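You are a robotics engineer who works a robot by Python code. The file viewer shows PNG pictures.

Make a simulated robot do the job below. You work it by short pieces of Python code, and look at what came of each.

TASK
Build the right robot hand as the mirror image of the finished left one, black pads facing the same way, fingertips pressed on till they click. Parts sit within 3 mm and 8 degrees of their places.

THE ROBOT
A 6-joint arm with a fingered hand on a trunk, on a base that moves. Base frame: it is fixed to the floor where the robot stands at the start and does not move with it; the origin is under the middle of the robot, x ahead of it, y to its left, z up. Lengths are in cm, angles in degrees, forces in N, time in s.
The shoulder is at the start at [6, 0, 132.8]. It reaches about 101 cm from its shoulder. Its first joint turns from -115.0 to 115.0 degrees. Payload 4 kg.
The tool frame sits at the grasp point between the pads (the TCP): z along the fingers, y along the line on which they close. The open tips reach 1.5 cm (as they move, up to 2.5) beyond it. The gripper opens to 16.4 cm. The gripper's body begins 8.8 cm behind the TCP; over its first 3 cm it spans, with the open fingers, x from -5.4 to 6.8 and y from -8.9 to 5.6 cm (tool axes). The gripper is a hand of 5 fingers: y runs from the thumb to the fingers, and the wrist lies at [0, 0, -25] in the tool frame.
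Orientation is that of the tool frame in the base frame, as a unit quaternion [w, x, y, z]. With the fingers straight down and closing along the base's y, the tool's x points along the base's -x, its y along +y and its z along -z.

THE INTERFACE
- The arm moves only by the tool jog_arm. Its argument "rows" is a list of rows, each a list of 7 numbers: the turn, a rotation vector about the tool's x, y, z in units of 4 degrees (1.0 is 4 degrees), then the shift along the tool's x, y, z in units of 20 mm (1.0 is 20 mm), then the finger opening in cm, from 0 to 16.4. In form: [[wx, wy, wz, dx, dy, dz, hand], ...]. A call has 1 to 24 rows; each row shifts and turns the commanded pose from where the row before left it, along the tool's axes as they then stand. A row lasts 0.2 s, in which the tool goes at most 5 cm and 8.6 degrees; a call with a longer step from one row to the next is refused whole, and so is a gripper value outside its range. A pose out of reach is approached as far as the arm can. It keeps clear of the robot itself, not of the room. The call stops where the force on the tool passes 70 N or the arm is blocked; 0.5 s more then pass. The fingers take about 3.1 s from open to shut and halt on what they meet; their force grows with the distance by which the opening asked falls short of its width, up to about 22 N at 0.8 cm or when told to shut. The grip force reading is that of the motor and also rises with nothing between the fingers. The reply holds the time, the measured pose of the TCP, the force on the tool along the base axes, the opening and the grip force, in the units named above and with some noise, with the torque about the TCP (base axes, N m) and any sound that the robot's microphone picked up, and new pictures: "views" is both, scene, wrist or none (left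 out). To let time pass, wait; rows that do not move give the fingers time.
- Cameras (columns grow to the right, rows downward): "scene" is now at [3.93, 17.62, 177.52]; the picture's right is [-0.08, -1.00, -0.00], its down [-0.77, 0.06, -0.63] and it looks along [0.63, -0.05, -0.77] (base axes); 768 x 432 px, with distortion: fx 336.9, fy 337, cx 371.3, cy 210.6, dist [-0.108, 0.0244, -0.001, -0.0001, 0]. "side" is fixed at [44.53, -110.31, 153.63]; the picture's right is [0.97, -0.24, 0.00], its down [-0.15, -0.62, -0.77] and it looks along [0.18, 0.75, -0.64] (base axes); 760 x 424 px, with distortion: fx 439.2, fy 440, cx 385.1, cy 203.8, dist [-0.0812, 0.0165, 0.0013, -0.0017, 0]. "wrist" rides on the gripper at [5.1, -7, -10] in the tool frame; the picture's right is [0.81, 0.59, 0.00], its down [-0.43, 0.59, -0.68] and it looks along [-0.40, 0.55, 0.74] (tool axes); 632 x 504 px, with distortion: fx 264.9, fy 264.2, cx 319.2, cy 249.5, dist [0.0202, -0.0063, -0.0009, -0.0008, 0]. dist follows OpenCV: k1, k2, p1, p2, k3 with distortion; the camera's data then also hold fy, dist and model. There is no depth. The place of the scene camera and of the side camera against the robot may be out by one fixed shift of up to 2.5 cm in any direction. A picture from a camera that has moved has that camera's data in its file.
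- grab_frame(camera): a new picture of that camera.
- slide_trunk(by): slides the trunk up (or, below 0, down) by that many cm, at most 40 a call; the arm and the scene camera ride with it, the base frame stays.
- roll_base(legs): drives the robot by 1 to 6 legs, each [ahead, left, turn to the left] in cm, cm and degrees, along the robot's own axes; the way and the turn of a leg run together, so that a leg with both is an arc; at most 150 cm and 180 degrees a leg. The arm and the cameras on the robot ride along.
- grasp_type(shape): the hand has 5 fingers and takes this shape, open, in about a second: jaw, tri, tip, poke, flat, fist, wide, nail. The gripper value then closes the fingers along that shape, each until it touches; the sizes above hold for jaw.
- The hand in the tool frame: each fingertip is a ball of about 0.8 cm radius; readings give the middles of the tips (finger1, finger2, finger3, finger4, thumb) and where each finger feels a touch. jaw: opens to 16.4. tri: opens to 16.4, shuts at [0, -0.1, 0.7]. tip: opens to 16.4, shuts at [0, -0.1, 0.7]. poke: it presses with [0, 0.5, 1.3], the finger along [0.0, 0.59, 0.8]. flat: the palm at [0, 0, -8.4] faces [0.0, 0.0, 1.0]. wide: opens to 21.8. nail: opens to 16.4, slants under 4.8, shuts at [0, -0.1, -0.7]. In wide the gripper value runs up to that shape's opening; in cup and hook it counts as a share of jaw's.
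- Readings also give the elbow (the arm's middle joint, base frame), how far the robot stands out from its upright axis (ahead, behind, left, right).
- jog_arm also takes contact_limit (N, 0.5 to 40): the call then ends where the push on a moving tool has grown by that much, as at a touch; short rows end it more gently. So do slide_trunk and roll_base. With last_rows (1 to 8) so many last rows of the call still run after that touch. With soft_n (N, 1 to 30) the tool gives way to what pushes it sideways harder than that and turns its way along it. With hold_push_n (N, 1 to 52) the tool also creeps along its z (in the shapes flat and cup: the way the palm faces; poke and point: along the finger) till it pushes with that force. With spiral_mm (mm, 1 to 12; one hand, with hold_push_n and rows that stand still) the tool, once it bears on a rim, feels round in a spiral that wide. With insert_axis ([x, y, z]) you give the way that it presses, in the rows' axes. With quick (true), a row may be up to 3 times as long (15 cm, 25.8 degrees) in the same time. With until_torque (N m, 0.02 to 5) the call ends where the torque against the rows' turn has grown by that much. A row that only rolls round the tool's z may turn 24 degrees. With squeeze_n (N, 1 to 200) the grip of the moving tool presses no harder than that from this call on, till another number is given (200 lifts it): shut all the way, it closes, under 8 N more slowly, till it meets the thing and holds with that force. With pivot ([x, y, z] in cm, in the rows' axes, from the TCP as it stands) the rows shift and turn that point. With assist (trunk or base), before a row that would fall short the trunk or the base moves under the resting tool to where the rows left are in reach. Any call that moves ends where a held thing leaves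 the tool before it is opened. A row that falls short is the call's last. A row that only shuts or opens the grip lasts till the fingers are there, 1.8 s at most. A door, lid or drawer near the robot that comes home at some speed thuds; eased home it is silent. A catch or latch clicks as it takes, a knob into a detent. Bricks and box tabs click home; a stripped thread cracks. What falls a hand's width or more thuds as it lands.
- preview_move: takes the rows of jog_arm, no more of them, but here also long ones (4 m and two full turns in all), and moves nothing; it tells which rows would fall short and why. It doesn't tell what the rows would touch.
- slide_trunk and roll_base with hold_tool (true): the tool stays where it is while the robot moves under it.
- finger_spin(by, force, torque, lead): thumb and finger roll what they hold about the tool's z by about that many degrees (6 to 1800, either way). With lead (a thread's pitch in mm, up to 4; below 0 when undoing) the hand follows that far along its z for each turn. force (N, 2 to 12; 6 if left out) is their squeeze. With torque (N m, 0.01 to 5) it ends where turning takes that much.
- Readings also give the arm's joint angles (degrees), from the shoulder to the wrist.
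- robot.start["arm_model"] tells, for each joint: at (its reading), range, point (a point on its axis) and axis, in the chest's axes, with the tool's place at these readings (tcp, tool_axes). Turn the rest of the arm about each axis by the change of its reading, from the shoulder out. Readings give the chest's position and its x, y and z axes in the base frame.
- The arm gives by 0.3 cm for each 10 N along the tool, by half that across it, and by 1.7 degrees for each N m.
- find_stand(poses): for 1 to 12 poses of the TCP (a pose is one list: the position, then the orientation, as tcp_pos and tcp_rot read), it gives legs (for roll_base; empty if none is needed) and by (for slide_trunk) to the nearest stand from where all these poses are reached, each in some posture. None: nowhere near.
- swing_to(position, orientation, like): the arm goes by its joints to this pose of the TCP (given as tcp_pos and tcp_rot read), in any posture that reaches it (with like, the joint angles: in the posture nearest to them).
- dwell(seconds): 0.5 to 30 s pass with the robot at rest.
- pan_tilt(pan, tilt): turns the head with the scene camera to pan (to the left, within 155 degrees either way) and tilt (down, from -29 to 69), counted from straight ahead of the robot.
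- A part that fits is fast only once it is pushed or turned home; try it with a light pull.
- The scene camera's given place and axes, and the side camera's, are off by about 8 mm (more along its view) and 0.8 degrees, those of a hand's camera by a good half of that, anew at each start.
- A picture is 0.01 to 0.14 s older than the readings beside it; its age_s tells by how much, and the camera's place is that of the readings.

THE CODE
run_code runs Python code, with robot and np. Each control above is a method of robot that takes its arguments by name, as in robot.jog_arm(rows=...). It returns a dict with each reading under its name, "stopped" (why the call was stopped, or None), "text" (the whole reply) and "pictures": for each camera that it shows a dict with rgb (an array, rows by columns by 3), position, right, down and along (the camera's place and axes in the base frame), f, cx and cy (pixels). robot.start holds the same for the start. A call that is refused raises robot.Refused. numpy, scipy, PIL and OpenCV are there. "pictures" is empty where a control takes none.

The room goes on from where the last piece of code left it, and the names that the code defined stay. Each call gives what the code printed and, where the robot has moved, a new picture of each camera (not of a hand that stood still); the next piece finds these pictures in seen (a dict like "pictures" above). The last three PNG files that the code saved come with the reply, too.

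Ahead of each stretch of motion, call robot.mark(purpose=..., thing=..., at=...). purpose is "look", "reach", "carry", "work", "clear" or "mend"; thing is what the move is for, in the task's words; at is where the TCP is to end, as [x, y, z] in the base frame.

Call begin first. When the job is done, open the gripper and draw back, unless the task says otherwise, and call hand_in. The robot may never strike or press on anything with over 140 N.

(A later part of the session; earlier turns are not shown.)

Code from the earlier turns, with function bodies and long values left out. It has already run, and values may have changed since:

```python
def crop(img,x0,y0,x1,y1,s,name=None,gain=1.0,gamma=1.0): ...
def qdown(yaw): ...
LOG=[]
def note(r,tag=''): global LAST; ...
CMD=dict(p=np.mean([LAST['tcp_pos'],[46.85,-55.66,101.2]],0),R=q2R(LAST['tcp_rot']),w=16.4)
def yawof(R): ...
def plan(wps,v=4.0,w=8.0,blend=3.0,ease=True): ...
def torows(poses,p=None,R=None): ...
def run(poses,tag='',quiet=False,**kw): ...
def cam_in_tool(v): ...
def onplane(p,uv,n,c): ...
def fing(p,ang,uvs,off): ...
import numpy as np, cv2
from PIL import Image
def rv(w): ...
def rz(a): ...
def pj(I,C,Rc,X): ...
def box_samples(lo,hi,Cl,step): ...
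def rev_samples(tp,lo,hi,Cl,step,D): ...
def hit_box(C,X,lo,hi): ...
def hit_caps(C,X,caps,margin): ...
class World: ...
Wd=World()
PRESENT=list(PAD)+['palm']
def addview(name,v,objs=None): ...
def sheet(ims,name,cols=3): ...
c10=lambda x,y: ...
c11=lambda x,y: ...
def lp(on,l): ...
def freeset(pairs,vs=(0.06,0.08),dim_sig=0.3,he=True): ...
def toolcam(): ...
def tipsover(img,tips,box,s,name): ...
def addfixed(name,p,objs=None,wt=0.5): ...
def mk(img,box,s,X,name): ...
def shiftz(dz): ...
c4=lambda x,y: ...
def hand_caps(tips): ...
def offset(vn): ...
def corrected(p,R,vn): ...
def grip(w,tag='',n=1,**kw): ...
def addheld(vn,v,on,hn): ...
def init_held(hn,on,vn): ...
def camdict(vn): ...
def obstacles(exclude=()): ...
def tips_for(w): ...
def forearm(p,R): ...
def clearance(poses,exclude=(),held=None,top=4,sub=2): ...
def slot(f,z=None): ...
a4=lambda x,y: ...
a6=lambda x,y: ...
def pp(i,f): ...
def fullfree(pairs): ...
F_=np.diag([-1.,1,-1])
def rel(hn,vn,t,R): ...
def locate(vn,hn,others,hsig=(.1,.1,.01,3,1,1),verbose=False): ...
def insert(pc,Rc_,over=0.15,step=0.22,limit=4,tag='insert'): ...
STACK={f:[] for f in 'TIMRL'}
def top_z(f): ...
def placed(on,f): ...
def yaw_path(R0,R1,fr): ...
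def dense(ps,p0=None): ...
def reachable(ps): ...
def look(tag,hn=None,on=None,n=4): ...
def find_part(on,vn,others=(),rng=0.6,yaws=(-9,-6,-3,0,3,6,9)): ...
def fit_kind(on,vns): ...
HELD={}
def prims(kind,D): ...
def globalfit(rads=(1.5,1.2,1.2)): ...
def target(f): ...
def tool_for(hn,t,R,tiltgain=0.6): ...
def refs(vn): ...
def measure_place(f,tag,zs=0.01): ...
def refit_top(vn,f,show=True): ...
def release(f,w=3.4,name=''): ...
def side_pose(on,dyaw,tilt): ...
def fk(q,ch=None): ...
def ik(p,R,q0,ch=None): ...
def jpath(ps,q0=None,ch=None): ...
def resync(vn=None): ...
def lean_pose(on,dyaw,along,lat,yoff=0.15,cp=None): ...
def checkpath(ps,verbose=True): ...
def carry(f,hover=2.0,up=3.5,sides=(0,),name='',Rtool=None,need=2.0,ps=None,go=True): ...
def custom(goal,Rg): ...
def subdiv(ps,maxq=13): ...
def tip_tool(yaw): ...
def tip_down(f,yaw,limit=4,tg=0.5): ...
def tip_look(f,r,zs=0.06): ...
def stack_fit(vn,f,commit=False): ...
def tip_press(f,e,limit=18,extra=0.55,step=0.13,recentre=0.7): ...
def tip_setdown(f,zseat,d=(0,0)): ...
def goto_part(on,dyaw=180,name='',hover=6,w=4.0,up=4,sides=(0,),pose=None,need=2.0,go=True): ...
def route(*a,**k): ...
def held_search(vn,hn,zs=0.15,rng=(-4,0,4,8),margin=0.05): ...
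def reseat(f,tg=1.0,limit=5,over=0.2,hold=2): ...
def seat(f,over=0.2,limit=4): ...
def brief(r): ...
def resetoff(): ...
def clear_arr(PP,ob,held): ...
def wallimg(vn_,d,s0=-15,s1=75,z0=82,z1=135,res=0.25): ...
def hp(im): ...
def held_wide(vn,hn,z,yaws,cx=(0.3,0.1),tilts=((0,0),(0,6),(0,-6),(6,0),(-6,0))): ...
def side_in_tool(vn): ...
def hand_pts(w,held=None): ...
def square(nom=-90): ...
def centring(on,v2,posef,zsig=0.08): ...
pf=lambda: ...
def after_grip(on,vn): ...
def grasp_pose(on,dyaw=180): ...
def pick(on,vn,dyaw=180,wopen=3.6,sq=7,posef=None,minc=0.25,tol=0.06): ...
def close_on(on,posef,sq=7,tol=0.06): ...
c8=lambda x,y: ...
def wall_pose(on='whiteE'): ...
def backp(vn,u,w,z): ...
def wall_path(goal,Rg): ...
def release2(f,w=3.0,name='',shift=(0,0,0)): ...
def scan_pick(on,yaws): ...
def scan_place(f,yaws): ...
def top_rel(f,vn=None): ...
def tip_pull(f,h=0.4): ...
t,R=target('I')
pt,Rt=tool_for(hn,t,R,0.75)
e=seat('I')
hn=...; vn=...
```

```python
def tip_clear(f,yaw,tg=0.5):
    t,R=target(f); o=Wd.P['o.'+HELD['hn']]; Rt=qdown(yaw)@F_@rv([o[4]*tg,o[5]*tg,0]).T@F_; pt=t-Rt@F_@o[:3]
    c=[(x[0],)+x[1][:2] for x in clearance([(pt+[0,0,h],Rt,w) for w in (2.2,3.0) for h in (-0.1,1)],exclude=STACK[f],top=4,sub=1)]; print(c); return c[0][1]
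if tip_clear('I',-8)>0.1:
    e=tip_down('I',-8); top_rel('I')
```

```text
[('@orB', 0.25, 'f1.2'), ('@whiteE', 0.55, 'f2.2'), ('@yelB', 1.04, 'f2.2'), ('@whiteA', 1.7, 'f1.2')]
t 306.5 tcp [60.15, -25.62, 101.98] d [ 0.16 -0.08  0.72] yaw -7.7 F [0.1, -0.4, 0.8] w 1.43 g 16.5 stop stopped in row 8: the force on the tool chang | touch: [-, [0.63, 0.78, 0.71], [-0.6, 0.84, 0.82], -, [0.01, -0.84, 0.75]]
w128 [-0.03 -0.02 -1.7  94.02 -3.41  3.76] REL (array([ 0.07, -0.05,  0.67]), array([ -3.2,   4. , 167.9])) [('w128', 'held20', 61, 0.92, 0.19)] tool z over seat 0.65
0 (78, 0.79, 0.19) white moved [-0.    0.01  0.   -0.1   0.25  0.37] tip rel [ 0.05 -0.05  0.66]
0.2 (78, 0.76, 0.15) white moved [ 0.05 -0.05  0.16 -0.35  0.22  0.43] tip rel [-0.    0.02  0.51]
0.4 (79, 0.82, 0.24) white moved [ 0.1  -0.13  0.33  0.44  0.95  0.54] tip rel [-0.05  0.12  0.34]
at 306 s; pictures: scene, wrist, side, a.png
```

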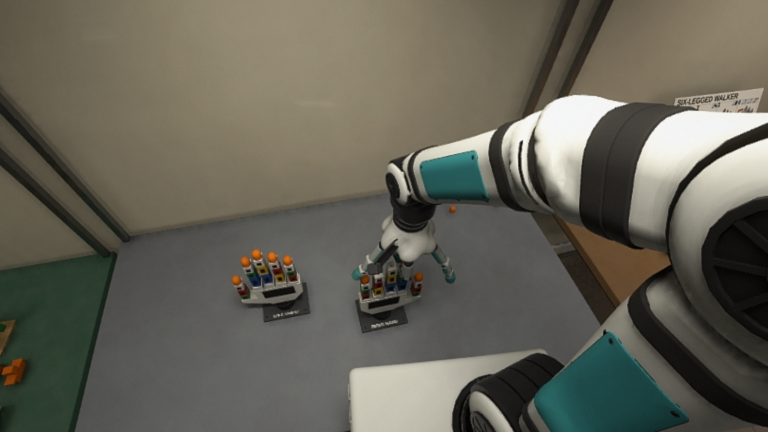

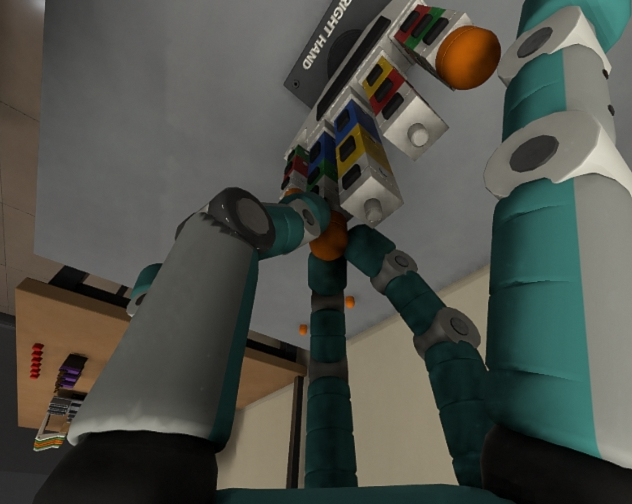

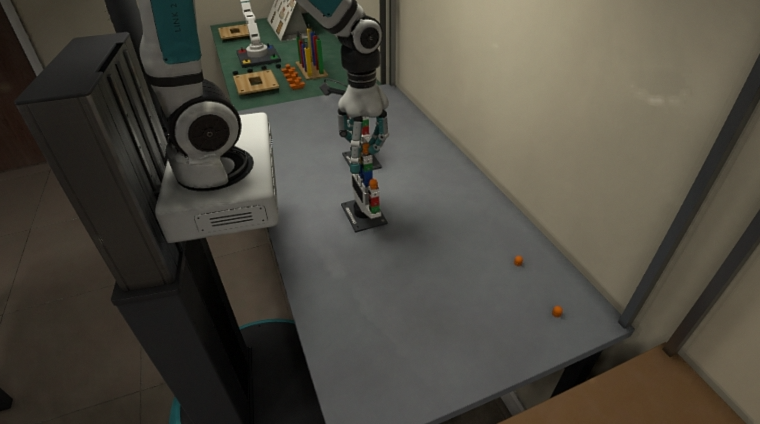

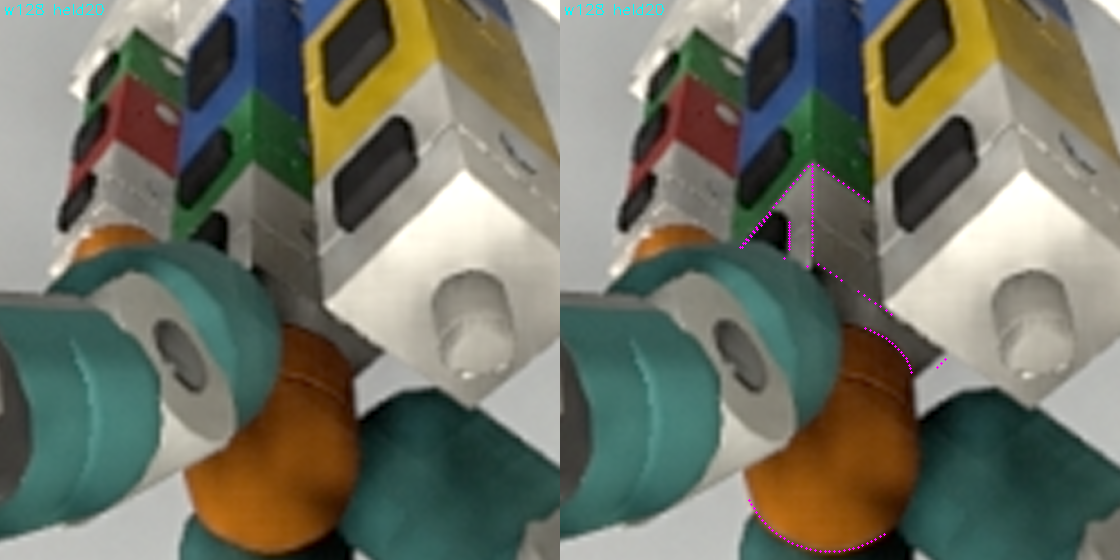

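```python
e=tip_press('I',e,extra=0.45)
```

```text
t 308.4 tcp [60.18, -25.55, 101.3] d [0.14 0.01 0.39] yaw -7.7 F [-1.7, 0.5, 9.4] w 1.5 g 15.7 stop  | touch: [-, [0.58, 0.86, 0.75], [-0.55, 0.95, 0.71], -, [0.03, -0.78, 0.74]] | heard: snap
w129 [-0.01  0.05 -1.67 94.02 -4.33  3.34] REL (array([-0.1 ,  0.09,  0.03]), array([ -4.3,   3.7, 167.8])) [('w129', 'held20', 48, 0.9, 0.21)] tool z over seat -0.03
at 308 s; pictures: scene, wrist, side, a.png
```

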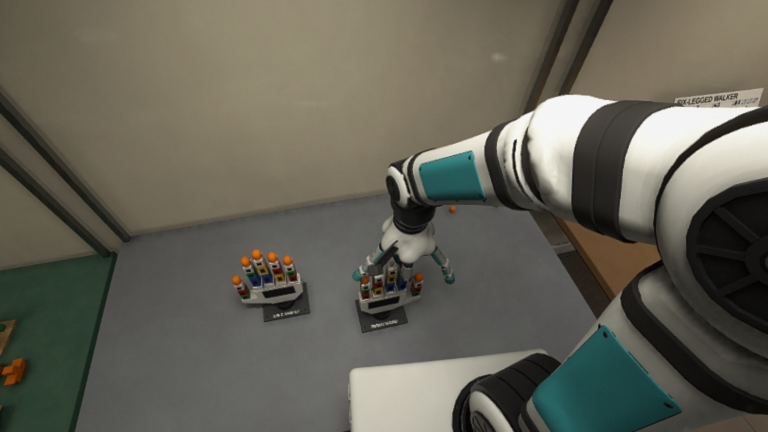

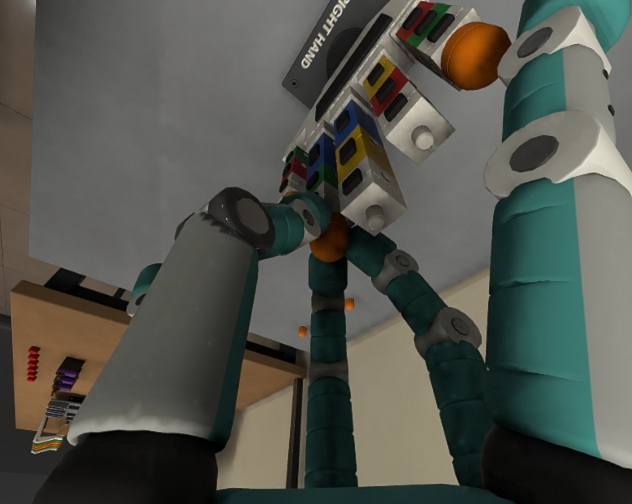

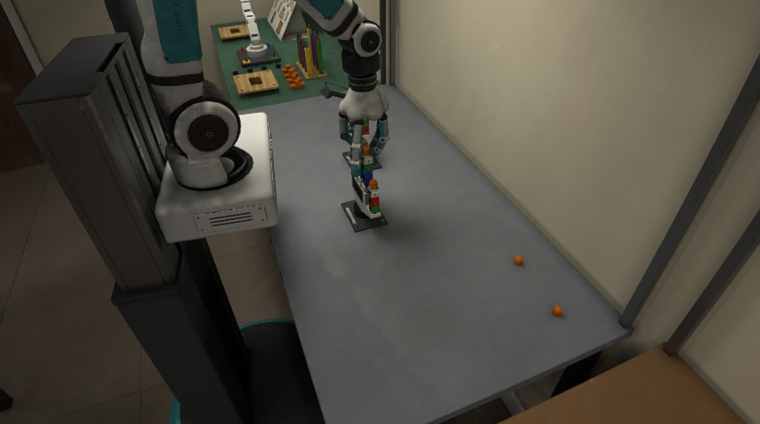

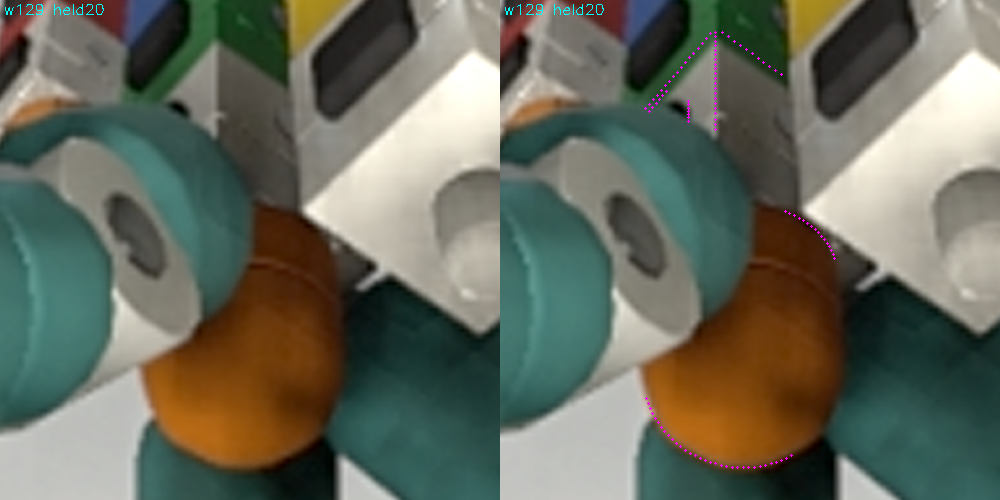

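```python
e=tip_pull('I')
```

```text
t 309.4 tcp [60.16, -25.59, 101.57] d [ 0.12 -0.03 -0.21] yaw -7.7 F [-0.1, -0.1, -0.7] w 1.49 g 16.3 stop  | touch: [-, [0.62, 0.78, 0.74], [-0.57, 0.89, 0.72], -, [0.03, -0.82, 0.72]]
w130 [-0.05 -0.03 -1.69 94.02 -4.92  3.88] REL (array([-0.04,  0.02,  0.43]), array([ -5.3,   4.6, 167.8])) [('w130', 'held20', 63, 0.89, 0.18)] tool z over seat 0.39
0 (64, 0.78, 0.07) white moved [-0.18  0.12  0.15 -0.38  0.12  0.37] tip rel [ 0.12 -0.1   0.28]
0.2 (71, 0.72, 0.16) white moved [-0.05 -0.01  0.23 -1.48  0.45  1.  ] tip rel [-0.04  0.05  0.2 ]
0.4 (63, 0.78, 0.1) white moved [-0.08  0.01  0.42 -0.9  -0.46  0.36] tip rel [ 0.03 -0.01  0.01]
at 309 s; pictures: scene, wrist, side, a.png
```

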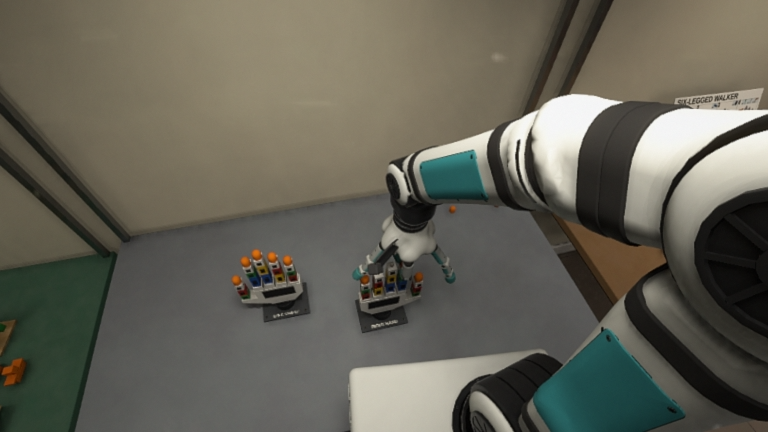

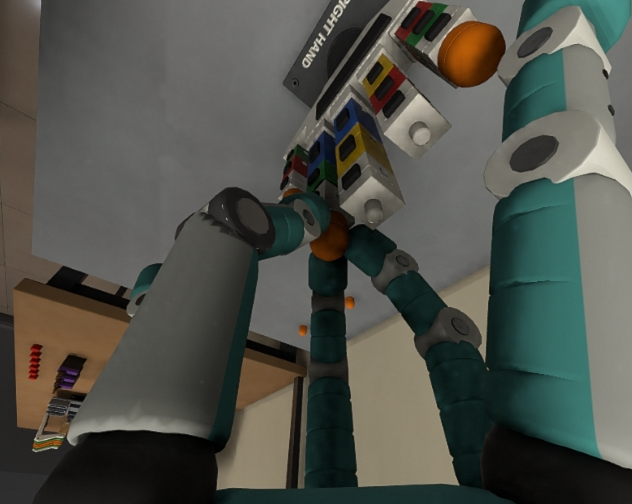

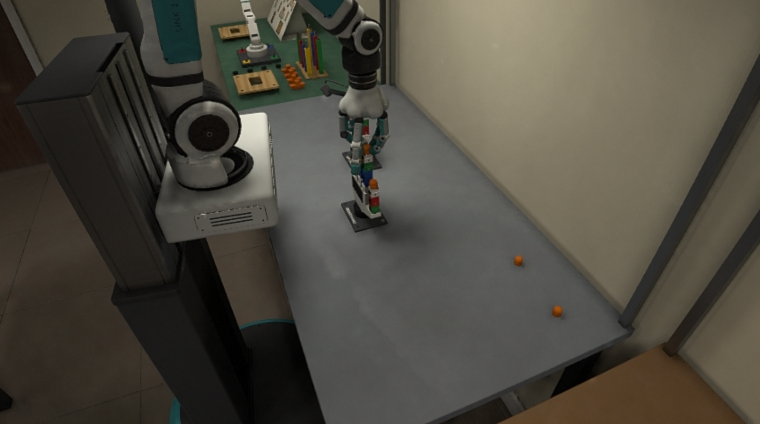

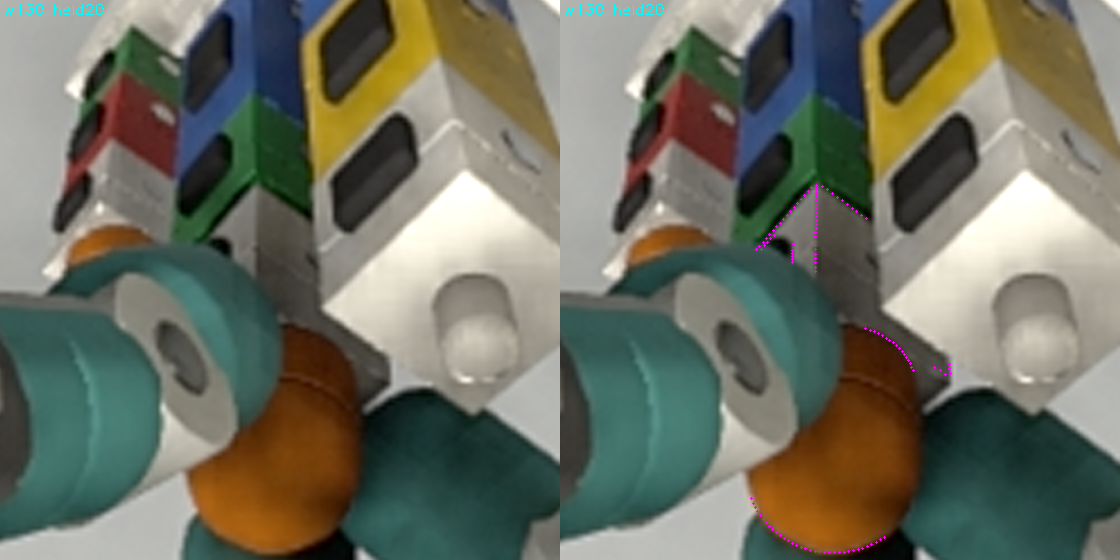

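```python
def tip_finish(f,name,d=(0,0),dz=0.0,w=3.0):
    robot.mark(purpose='carry',thing=name,at=[round(float(x),1) for x in np.r_[CMD['p'][:2],HELD['zs']]])
    tip_setdown(f,HELD['zs']+dz,d=d)
    on=HELD['on']; robot.mark(purpose='clear',thing=name,at=[round(float(x),1) for x in CMD['p']+[0,0,4]])
    r=grip(w,'open'); t,R=target(f); n=placed(on,f); tp,Rp=Wd.pose('palm'); Wd.P['o.'+n][:3]=Rp.T@(t-tp)
    vn=look('released '+on); locate(vn,None,[o for o in refs(vn) if o not in STACK[f]]); refit_top(vn,f); print(np.round([Wd.P['o.'+n] for n in STACK[f]],2)); resetoff(); return vn
vn=tip_finish('I','orange fingertip on the index finger',dz=0.02)
print(scan_place('R',list(range(5,46,5))))
```

```text
t 310.5 tcp [60.3, -25.64, 101.33] d [ 0.26 -0.08  0.03] yaw -7.7 F [-1.1, 0.5, 4.1] w 1.49 g 15.8 stop  | touch: [-, [0.58, 0.84, 0.72], [-0.63, 0.98, 0.71], -, [-0.02, -0.81, 0.69]]
t 312.4 tcp [60.35, -25.62, 101.32] d [ 0.31 -0.06  0.02] yaw -7.7 F [-0.1, 0.4, -0.8] w 3.2 g 0.0 stop  | mean force: [-0.2, 0.05, 0.97]
placed @orD [-0.04  4.2  21.7   0.   -0.16 -0.09] v [-0.03  0.07 -0.02] [('@blueA', 111, 0.84, 0.17), ('@grC', 49, 0.88, 0.08), ('@whiteD', 36, 0.5, 0.12), ('@orD', 77, 0.91, 0.19)]
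[[-0.01  4.21 12.94  0.26  0.04  0.11]
 [-0.02  4.25 17.4  -0.69  0.16  0.12]
 [ 0.03  4.2  19.42  0.53  0.12  0.43]
 [-0.04  4.2  21.7   0.   -0.16 -0.09]]
[(5, '@whiteE', 0.08, 'f3.2'), (10, '@whiteE', 0.27, 'f3.2'), (15, '@whiteE', 0.43, 'f3.2'), (20, '@orB', 0.53, 'f2.2'), (25, '@orB', 0.47, 'f2.2'), (30, '@orB', 0.44, 'f2.2'), (35, '@orB', 0.41, 'f2.2'), (40, '@whiteE', 0.31, 'f5.2'), (45, '@whiteE', 0.15, 'f5.2')]
at 312 s; pictures: scene, wrist, side, b.png
```

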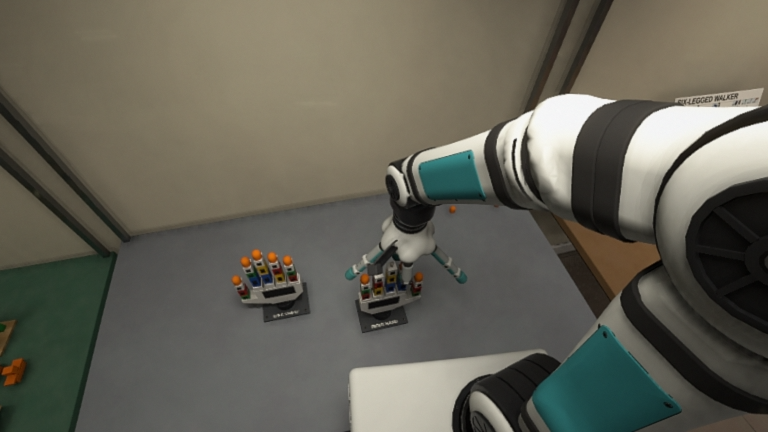

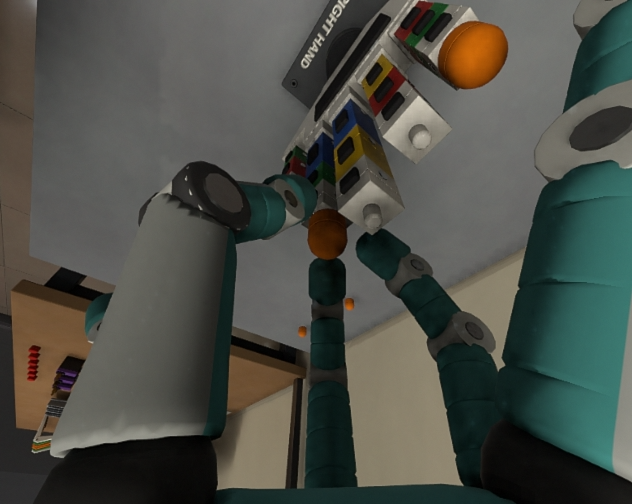

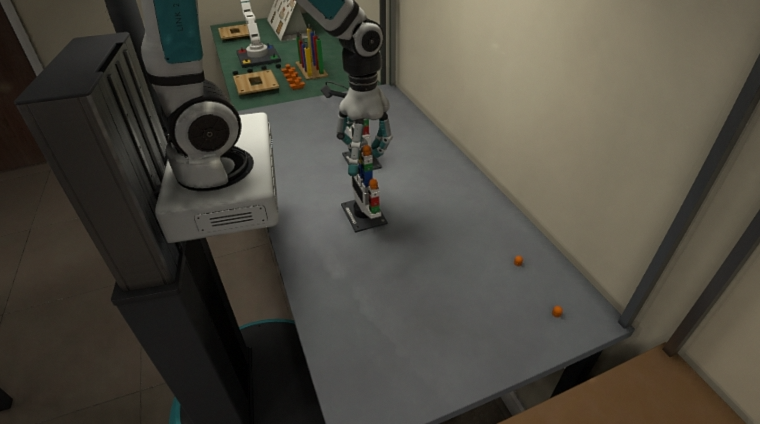

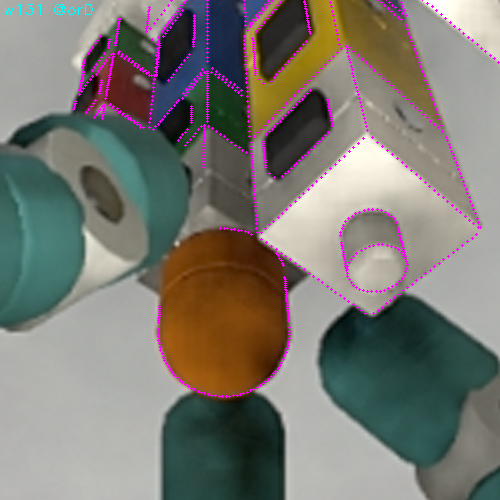

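```python
vn=goto_part('orC',dyaw=2,name='orange fingertip for the ring finger',sides=(0,5,-5),need=2.5,hover=5,up=4.5)
if vn and abs(Wd.P['o.orC'][0]-91.4)<0.6:
    hn=pick('orC',vn,dyaw=2,wopen=3.4,sq=16); resetoff()
    if hn and HELD['ok']: vn=carry('R',Rtool=tip_tool(18.5),hover=1.8,name='orange fingertip onto the ring finger',sides=(0,5,-5),need=2.5)
```

```text
route 15 rows, margin 0.10 (0.15, '@orD', 'f3.2', np.int64(0)) ends 0.15 3.41 [ 63.8 -28.2 105.8] [ 75.8 -36.7 105.8]
joints end [ 12.  57.  76.   0.  47. -14.] min|q5| 45.4 max step [5. 6. 7. 0. 5. 6.]  0.0
t 316.6 tcp [91.59, -47.8, 84.72] d [ 0.12 -0.06  0.02] yaw 1.6 F [0.3, 0.2, 0.7] w 4.02 g 0.1 stop  | 
orC [ 91.47 -47.66   0.  ] moved [-0.    0.09  0.  ] [('w132', 'orC', 69, 1.0, 0.16)]
down clearance ('orE', (4.1, 'f4.2', 3))
joints end [ 12.  62.  74.   0.  44. -14.] min|q5| 44.0 max step [0. 2. 1. 0. 1. 1.]  0.0
orC [ 91.44 -47.76   0.  ] moved [-0.04 -0.1   0.  ] [('w133', 'orC', 65, 0.94, 0.17)]
centring (tool x,y,z) [-0.04 -0.08 -0.08] yaw -0.2 (69, 1.0, 0.17) tips [[1.06, 1.38, 0.39], [-1.15, 1.6, 0.33]] [0.01, -1.85, 0.26]
t 320.0 tcp [91.56, -47.76, 79.73] d [ 0.19 -0.13  0.04] yaw 2.3 F [1.0, 0.1, -0.3] w 1.88 g 0.0 stop  | mean force: [0.11, 0.04, 0.16]
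expected [ 0.05 -0.08 -1.68 87.79 -0.02 -0.2 ] held [ 0.53 -0.37 -1.68 87.79  0.11 -0.04] (26, 0.19, 0.26)
at 320 s; pictures: scene, wrist, side, a.png, b.png
```

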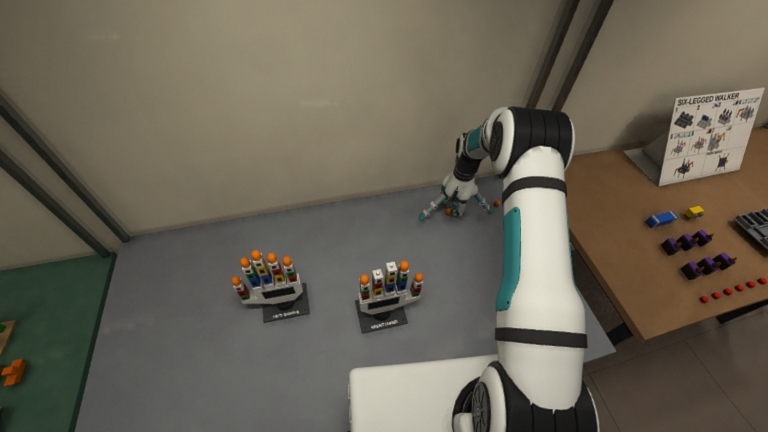

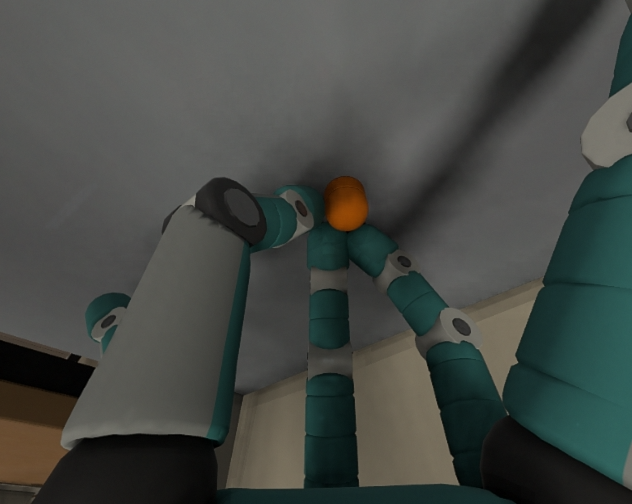

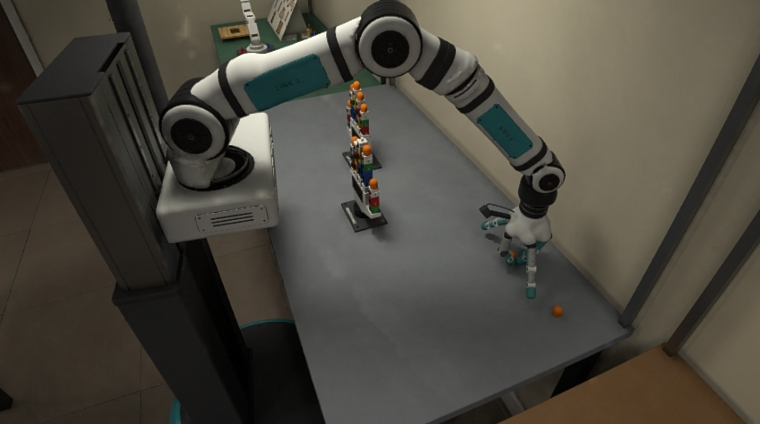

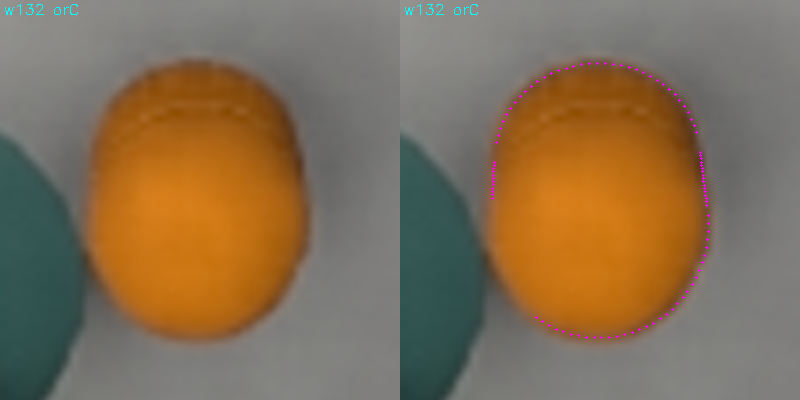

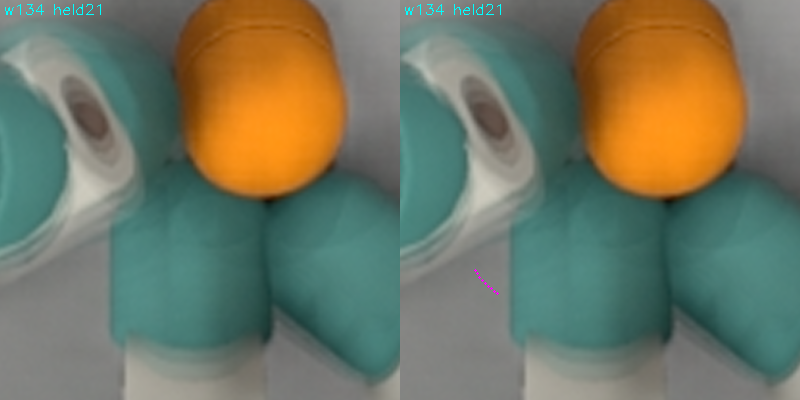

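```python
for t_,x in LOG[-4:]: print(t_,{k:x.get(k) for k in ('t','tcp_pos','contact_force','width','grasp_force','fingertips','stopped','touch','shape')})
print(LOG[-2][1].get('text')); print(LAST['text'])
g=robot.grab_frame(camera='wrist'); print(g['text'])
Image.fromarray(crop(g['pictures']['wrist']['rgb'],220,130,440,350,3,gain=1.5)).save('a.png')
sheet([Wd.show('w133',['orC'],size=450,half=75,centre=(330,232),gain=1.6,draw=d) for d in (0,1)],'b.png',2)
```

```text
open {'t': 312.4, 'tcp_pos': [60.35, -25.62, 101.32], 'contact_force': [-0.1, 0.4, -0.8], 'width': 3.2, 'grasp_force': 0.0, 'fingertips': [[10.83, -3.49, -0.66], [1.24, 1.97, 0.72], [-1.43, 1.89, 0.58], [-11.14, -3.64, -1.0], [0.03, -2.24, 0.63]], 'stopped': None, 'touch': None, 'shape': 'tri'}
hover orC {'t': 316.6, 'tcp_pos': [91.59, -47.8, 84.72], 'contact_force': [0.3, 0.2, 0.7], 'width': 4.02, 'grasp_force': 0.1, 'fingertips': [[11.27, -3.61, -1.19], [1.6, 2.2, 0.77], [-1.62, 2.26, 0.61], [-11.29, -3.61, -1.09], [0.04, -2.79, 0.6]], 'stopped': None, 'touch': None, 'shape': 'tri'}
down orC {'t': 317.9, 'tcp_pos': [91.34, -47.76, 79.72], 'contact_force': [-0.1, -0.4, -0.5], 'width': 3.43, 'grasp_force': 0.0, 'fingertips': [[10.9, -3.52, -0.73], [1.06, 1.38, 0.39], [-1.15, 1.6, 0.33], [-10.8, -3.47, -0.69], [0.01, -1.85, 0.26]], 'stopped': None, 'touch': None, 'shape': 'tri'}
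close orC {'t': 320.0, 'tcp_pos': [91.56, -47.76, 79.73], 'contact_force': [1.0, 0.1, -0.3], 'width': 1.88, 'grasp_force': 0.0, 'fingertips': [[10.31, -3.31, -0.27], [0.75, 1.1, 0.33], [0.05, -0.03, 0.15], [-10.28, -3.4, -0.37], [-0.01, -1.37, 0.33]], 'stopped': None, 'touch': None, 'shape': 'tri'}
t: 317.9
tcp_pos: [91.34, -47.76, 79.72]
tcp_rot: [-0.001, 0.693, 0.721, 0.001]
contact_force: [-0.1, -0.4, -0.5]
torque: [0.0, 0.0, 0.01]
width: 3.43
grasp_force: 0.0
shape: tri
fingertips: [[10.9, -3.52, -0.73], [1.06, 1.38, 0.39], [-1.15, 1.6, 0.33], [-10.8, -3.47, -0.69], [0.01, -1.85, 0.26]]
joint angles: [11.7, 61.7, 0.0, 74.4, 0.4, 43.9, -14.2]
elbow: [61.03, -41.63, 131.41]
joints allow a turn about the tool's z of: [180.0, -150.0]
trunk travel left (down, up): [-70.8, 28.2]
robot x, y, heading: [22.62, -34.72, 0.0]
stands out: [74.6, 34.1, 30.8, 30.8]
chest position: [23.14, -34.85, 117.95]
chest axes: [[1.0, -0.0013, -0.0022], [0.0013, 1.0, -0.0003], [0.0022, 0.0003, 1.0]]
head pan, tilt: [-4.8, 50.7]
t: 320.0
tcp_pos: [91.56, -47.76, 79.73]
tcp_rot: [-0.001, 0.693, 0.721, 0.001]
contact_force: [1.0, 0.1, -0.3]
mean force: [0.11, 0.04, 0.16]
torque: [0.02, 0.02, 0.0]
width: 1.88
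grasp_force: 0.0
shape: tri
fingertips: [[10.31, -3.31, -0.27], [0.75, 1.1, 0.33], [0.05, -0.03, 0.15], [-10.28, -3.4, -0.37], [-0.01, -1.37, 0.33]]
joint angles: [11.7, 61.7, 0.0, 74.4, 0.4, 43.8, -14.3]
elbow: [61.03, -41.63, 131.41]
joints allow a turn about the tool's z of: [180.0, -150.0]
trunk travel left (down, up): [-70.8, 28.2]
robot x, y, heading: [22.61, -34.72, 0.0]
stands out: [74.3, 34.1, 30.8, 30.8]
chest position: [23.14, -34.86, 117.95]
chest axes: [[1.0, -0.0013, -0.0022], [0.0013, 1.0, -0.0003], [0.0022, 0.0003, 1.0]]
head pan, tilt: [-4.8, 50.7]
taken
at 321 s; pictures: a.png, b.png
```

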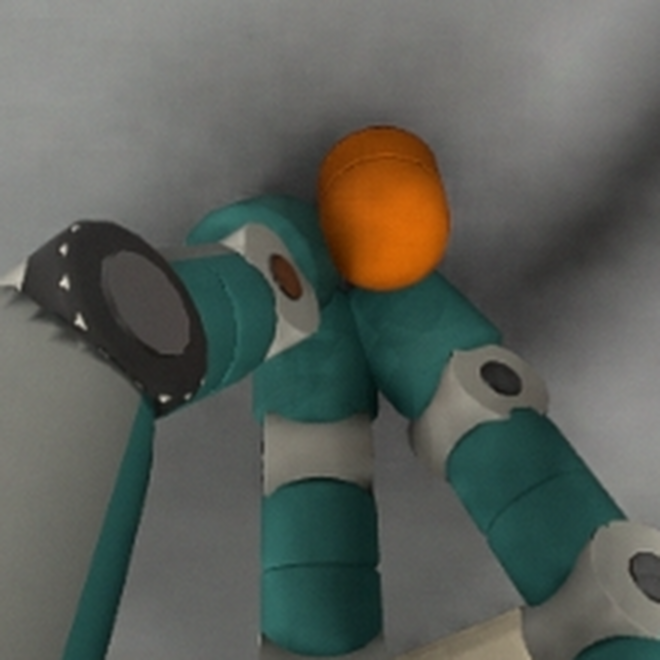

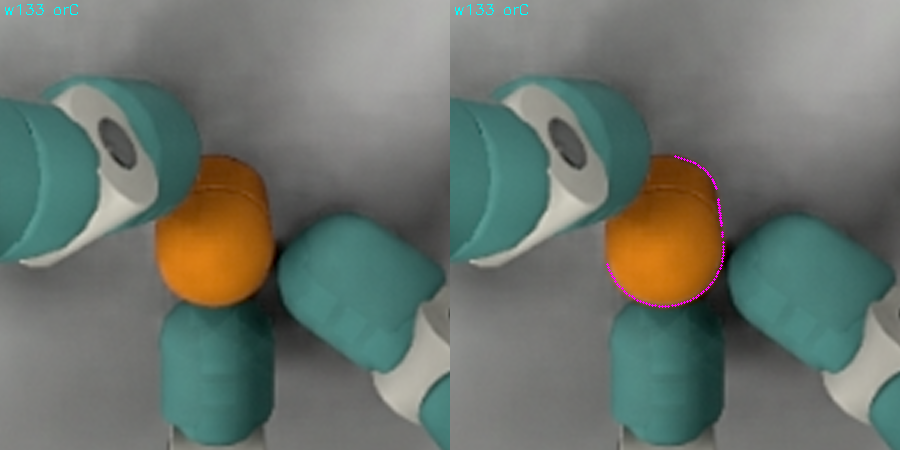

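```python
PRESENT.append('orC'); HELD['ok']=False
vn=look('missed orC'); X=backp(vn,220+385/3,130+226/3,Wd.P['zt'][0]+1.2); print(X)
Wd.P['o.orC'][:2]=X[:2]; Wd.views[vn]['tips']=[[10.31,-3.31,-0.27],[0.5,0.6,0.3],[-0.5,0.6,0.3],[-10.28,-3.4,-0.37],[0,-0.8,0.3]]
find_part('orC',vn); p_,R_=Wd.tool(vn); print('in tool',np.round(R_.T@(Wd.pose('orC')[0]-p_),2))
sheet([Wd.show(vn,['orC'],size=450,half=60,centre=(340,215),gain=1.6,draw=d) for d in (0,1)],'a.png',2)
print(robot.preview_move(rows=[[0,0,0,0,0,0,0]])['text'])
for t_,x in LOG:
    if t_.startswith('down'): print(t_,x['width'],x['fingertips'][1],x['fingertips'][4],x['tcp_pos'][2])
```

```text
[ 90.59889587 -45.90637567  79.14208529]
orC [ 90.56 -45.92   0.  ] moved [-0.04 -0.01  0.  ] [('w135', 'orC', 96, 0.95, 0.18)]
in tool [ 1.73 -0.99  1.91]
every row is in reach
fingertips at the last pose, as now bent (base frame): [[87.4, -36.7, 80.8], [92.3, -47.0, 78.6], [91.7, -48.1, 78.7], [88.3, -59.0, 80.5], [90.5, -47.8, 78.8]]
down grB 4.01 [1.51, 2.11, 0.51] [-0.02, -2.53, 0.48] 79.99
down redC 3.71 [1.52, 2.06, 0.55] [-0.09, -2.62, 0.61] 80.39
down whiteC 3.5 [1.25, 1.77, 0.5] [0.01, -2.29, 0.52] 80.02
down blueA 3.34 [1.15, 1.65, 0.42] [0.1, -1.73, 0.32] 84.03
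down blueA 3.42 [1.49, 1.97, 0.66] [0.01, -2.56, 0.59] 81.65
down orA 3.32 [1.5, 2.06, 0.72] [0.05, -2.48, 0.73] 79.8
down redB 3.59 [1.63, 2.13, 0.67] [-0.03, -2.62, 0.64] 80.13
down yelA 3.68 [1.62, 2.15, 0.55] [-0.02, -2.61, 0.56] 80.9
down grC 3.74 [1.5, 2.14, 0.59] [0.03, -2.63, 0.54] 79.87
down grA 3.69 [1.53, 2.02, 0.59] [0.01, -2.64, 0.61] 79.72
down blueB 3.59 [1.46, 2.13, 0.74] [-0.1, -2.55, 0.69] 82.02
down whiteA 3.69 [1.53, 2.24, 0.67] [0.03, -2.64, 0.68] 79.99
down redA 3.6 [1.62, 2.09, 0.69] [0.03, -2.68, 0.67] 80.41
down yelB 3.62 [1.54, 2.12, 0.62] [-0.01, -2.64, 0.61] 81.07
down whiteB 3.65 [1.65, 2.24, 0.65] [-0.01, -2.69, 0.7] 79.78
down whiteE 3.25 [1.53, 1.96, 0.66] [-0.03, -2.45, 0.69] 80.06
down orB 3.47 [1.42, 1.93, 0.69] [-0.03, -2.55, 0.54] 79.63
down whiteD 3.62 [1.46, 2.09, 0.72] [-0.09, -2.64, 0.68] 79.97
down orD 3.37 [1.41, 1.92, 0.56] [0.0, -2.42, 0.59] 79.84
down orC 3.43 [1.06, 1.38, 0.39] [0.01, -1.85, 0.26] 79.72
at 321 s; pictures: scene, wrist, side, a.png
```

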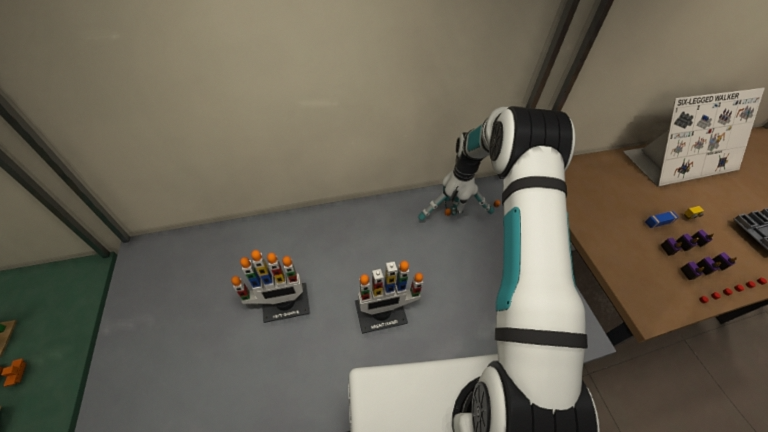

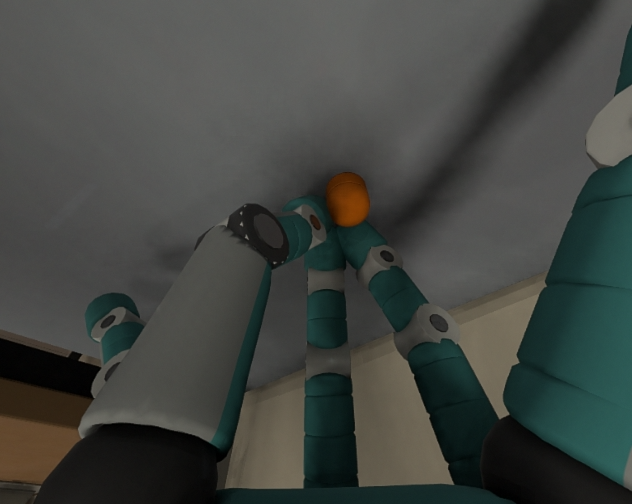

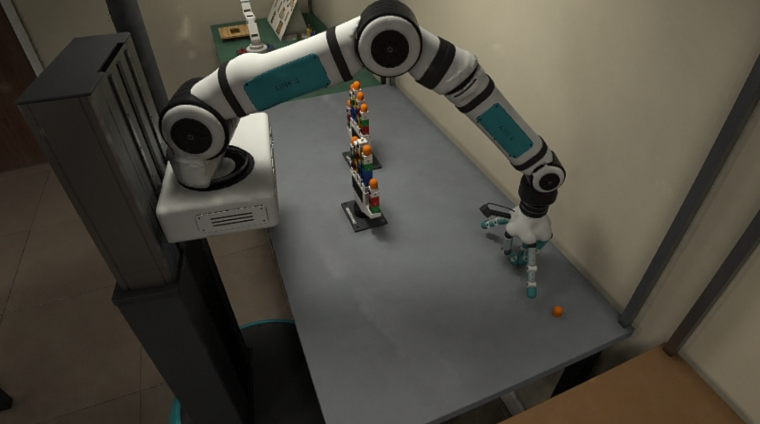

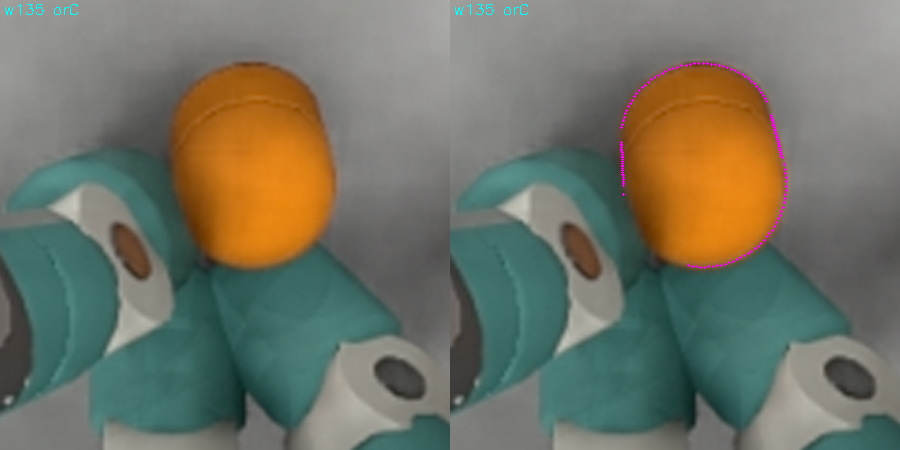

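```python
pg,Rg=grasp_pose('orC',2); pc,Rc_=corrected(pg,Rg,vn); p0=CMD['p'].copy(); R0=CMD['R']
robot.mark(purpose='mend',thing='orange fingertip for the ring finger: grip it anew',at=[round(float(x),1) for x in pg])
p1=p0-0.25*R0[:,0]+[0,0,0.4]
ps=[(p1,R0,0.0),(p1,R0,3.6)]+[(p1+(pc-p1)*s+[0,0,dz],Rc_,3.6) for s,dz in ((0.25,0.05),(0.65,0.15),(0.93,0.12),(1,0))]
print(clearance([(pg,Rg,w) for w in (2.2,3.6)],exclude=['orC'],top=3,sub=1))
r=run(ps,'down orC'); print(r['fingertips'])
v2=look('at orC'); find_part('orC',v2,rng=0.36); print(centring('orC',v2,lambda:grasp_pose('orC',2))[1])
sheet([Wd.show(v2,['orC'],size=450,half=75,centre=(330,232),gain=1.6,draw=d) for d in (0,1)],'a.png',2)
```

```text
[('table', (0.24, 'f2.2', 0)), ('orE', (5.93, 'f4.2', 0)), ('wall', (7.7, 'f2.0', 1))]
t 321.6 tcp [91.52, -47.57, 79.79] d [ 1.21 -1.63  0.25] yaw 2.3 F [-0.8, -0.1, -0.4] w 0.0 g 15.9 stop stopped in row 1: the held thing left the too | 
[[10.45, -3.3, -0.41], [0.59, 0.23, 0.95], [-0.52, 0.22, 0.94], [-10.0, -3.34, 0.08], [0.02, -0.7, 0.72]]
orC [ 90.5  -45.79   0.  ] moved [-0.06  0.13  0.  ] [('w136', 'orC', 97, 0.99, 0.17)]
centring (tool x,y,z) [ 1.76 -1.03  0.2 ] yaw -0.2 (97, 0.99, 0.17) tips [[0.59, 0.23, 0.95], [-0.52, 0.22, 0.94]] [0.02, -0.7, 0.72]
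[ 1.75501903 -1.02879324  0.19852437]
at 322 s; pictures: scene, wrist, side, a.png
```

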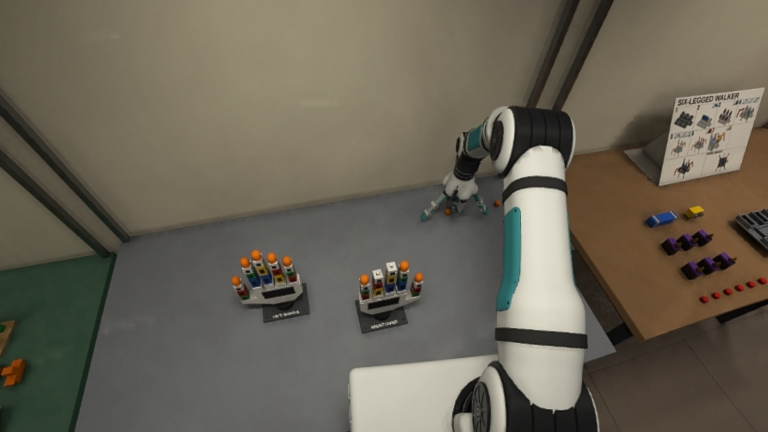

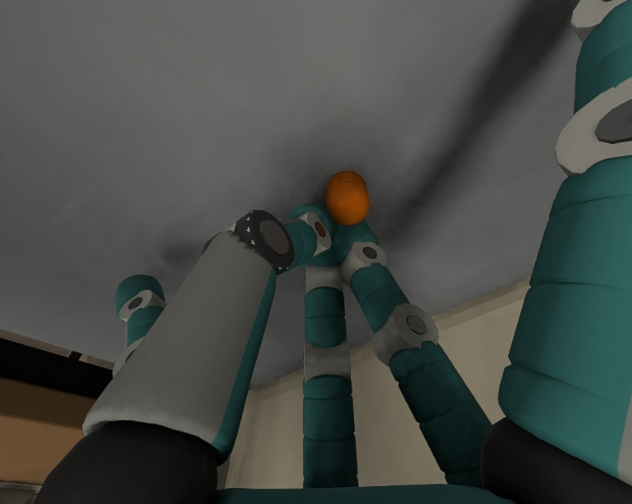

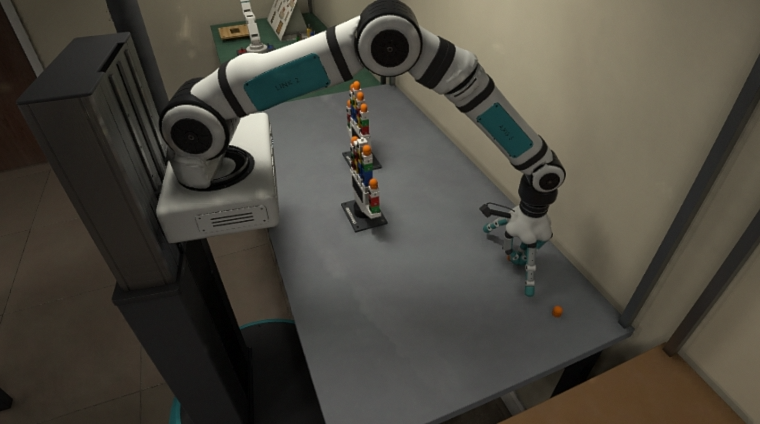

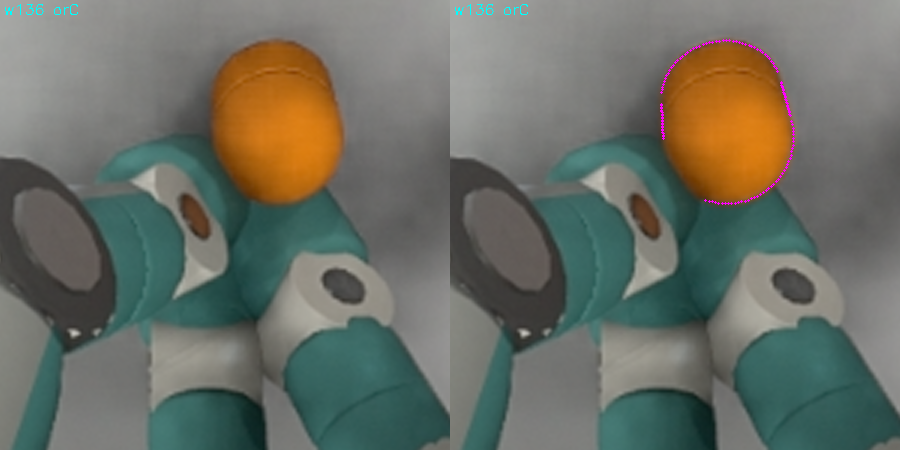

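```python
CMD['w']=0; CMD['p']=0.5*(resync()[0]+Wd.tool(v2)[0]-np.array([0.12,-0.06,0.03])); Wd.views[v2]['cmd']=(CMD['p'].copy(),CMD['R'].copy()); print(CMD['p'],offset(v2))
pg,Rg=grasp_pose('orC',2); pc,Rc_=corrected(pg,Rg,v2); p0=CMD['p'].copy(); R0=CMD['R']
p1=p0-0.2*R0[:,0]+[0,0,0.2]
ps=[(p1,R0,3.6),(p1,R0,3.6),(p1,R0,3.6),(p1,R0,3.6)]+[(p1+(pc-p1)*s+[0,0,dz],Rc_,3.6) for s,dz in ((0.2,0.03),(0.6,0.1),(0.92,0.08),(1,0))]
r=run(ps,'down orC'); print(r['fingertips'])
v2=look('at orC'); find_part('orC',v2,rng=0.36); print(centring('orC',v2,lambda:grasp_pose('orC',2))[1])
sheet([Wd.show(v2,['orC'],size=450,half=75,centre=(330,232),gain=1.6,draw=d) for d in (0,1)],'a.png',2)
```

```text
[ 91.54763015 -47.58109567  79.91279629] (array([ 0.048316  ,  0.07554757, -0.01847155]), array([-0.06274723,  0.0211369 , -0.04196406]))
t 323.7 tcp [90.53, -46.09, 79.73] d [ 0.08 -0.22  0.01] yaw 2.1 F [1.2, 0.5, 0.6] w 3.54 g 0.0 stop  | 
[[11.37, -3.6, -1.12], [1.49, 2.12, 0.76], [-1.49, 2.18, 0.7], [-11.32, -3.74, -1.07], [0.07, -2.63, 0.68]]
orC [ 90.43 -45.9    0.  ] moved [-0.07 -0.11  0.  ] [('w137', 'orC', 97, 0.97, 0.17)]
centring (tool x,y,z) [ 0.08 -0.08  0.02] yaw -0.1 (97, 0.96, 0.17) tips [[1.49, 2.12, 0.76], [-1.49, 2.18, 0.7]] [0.07, -2.63, 0.68]
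[ 0.08010319 -0.07606298  0.01863418]
at 324 s; pictures: scene, wrist, side, a.png
```

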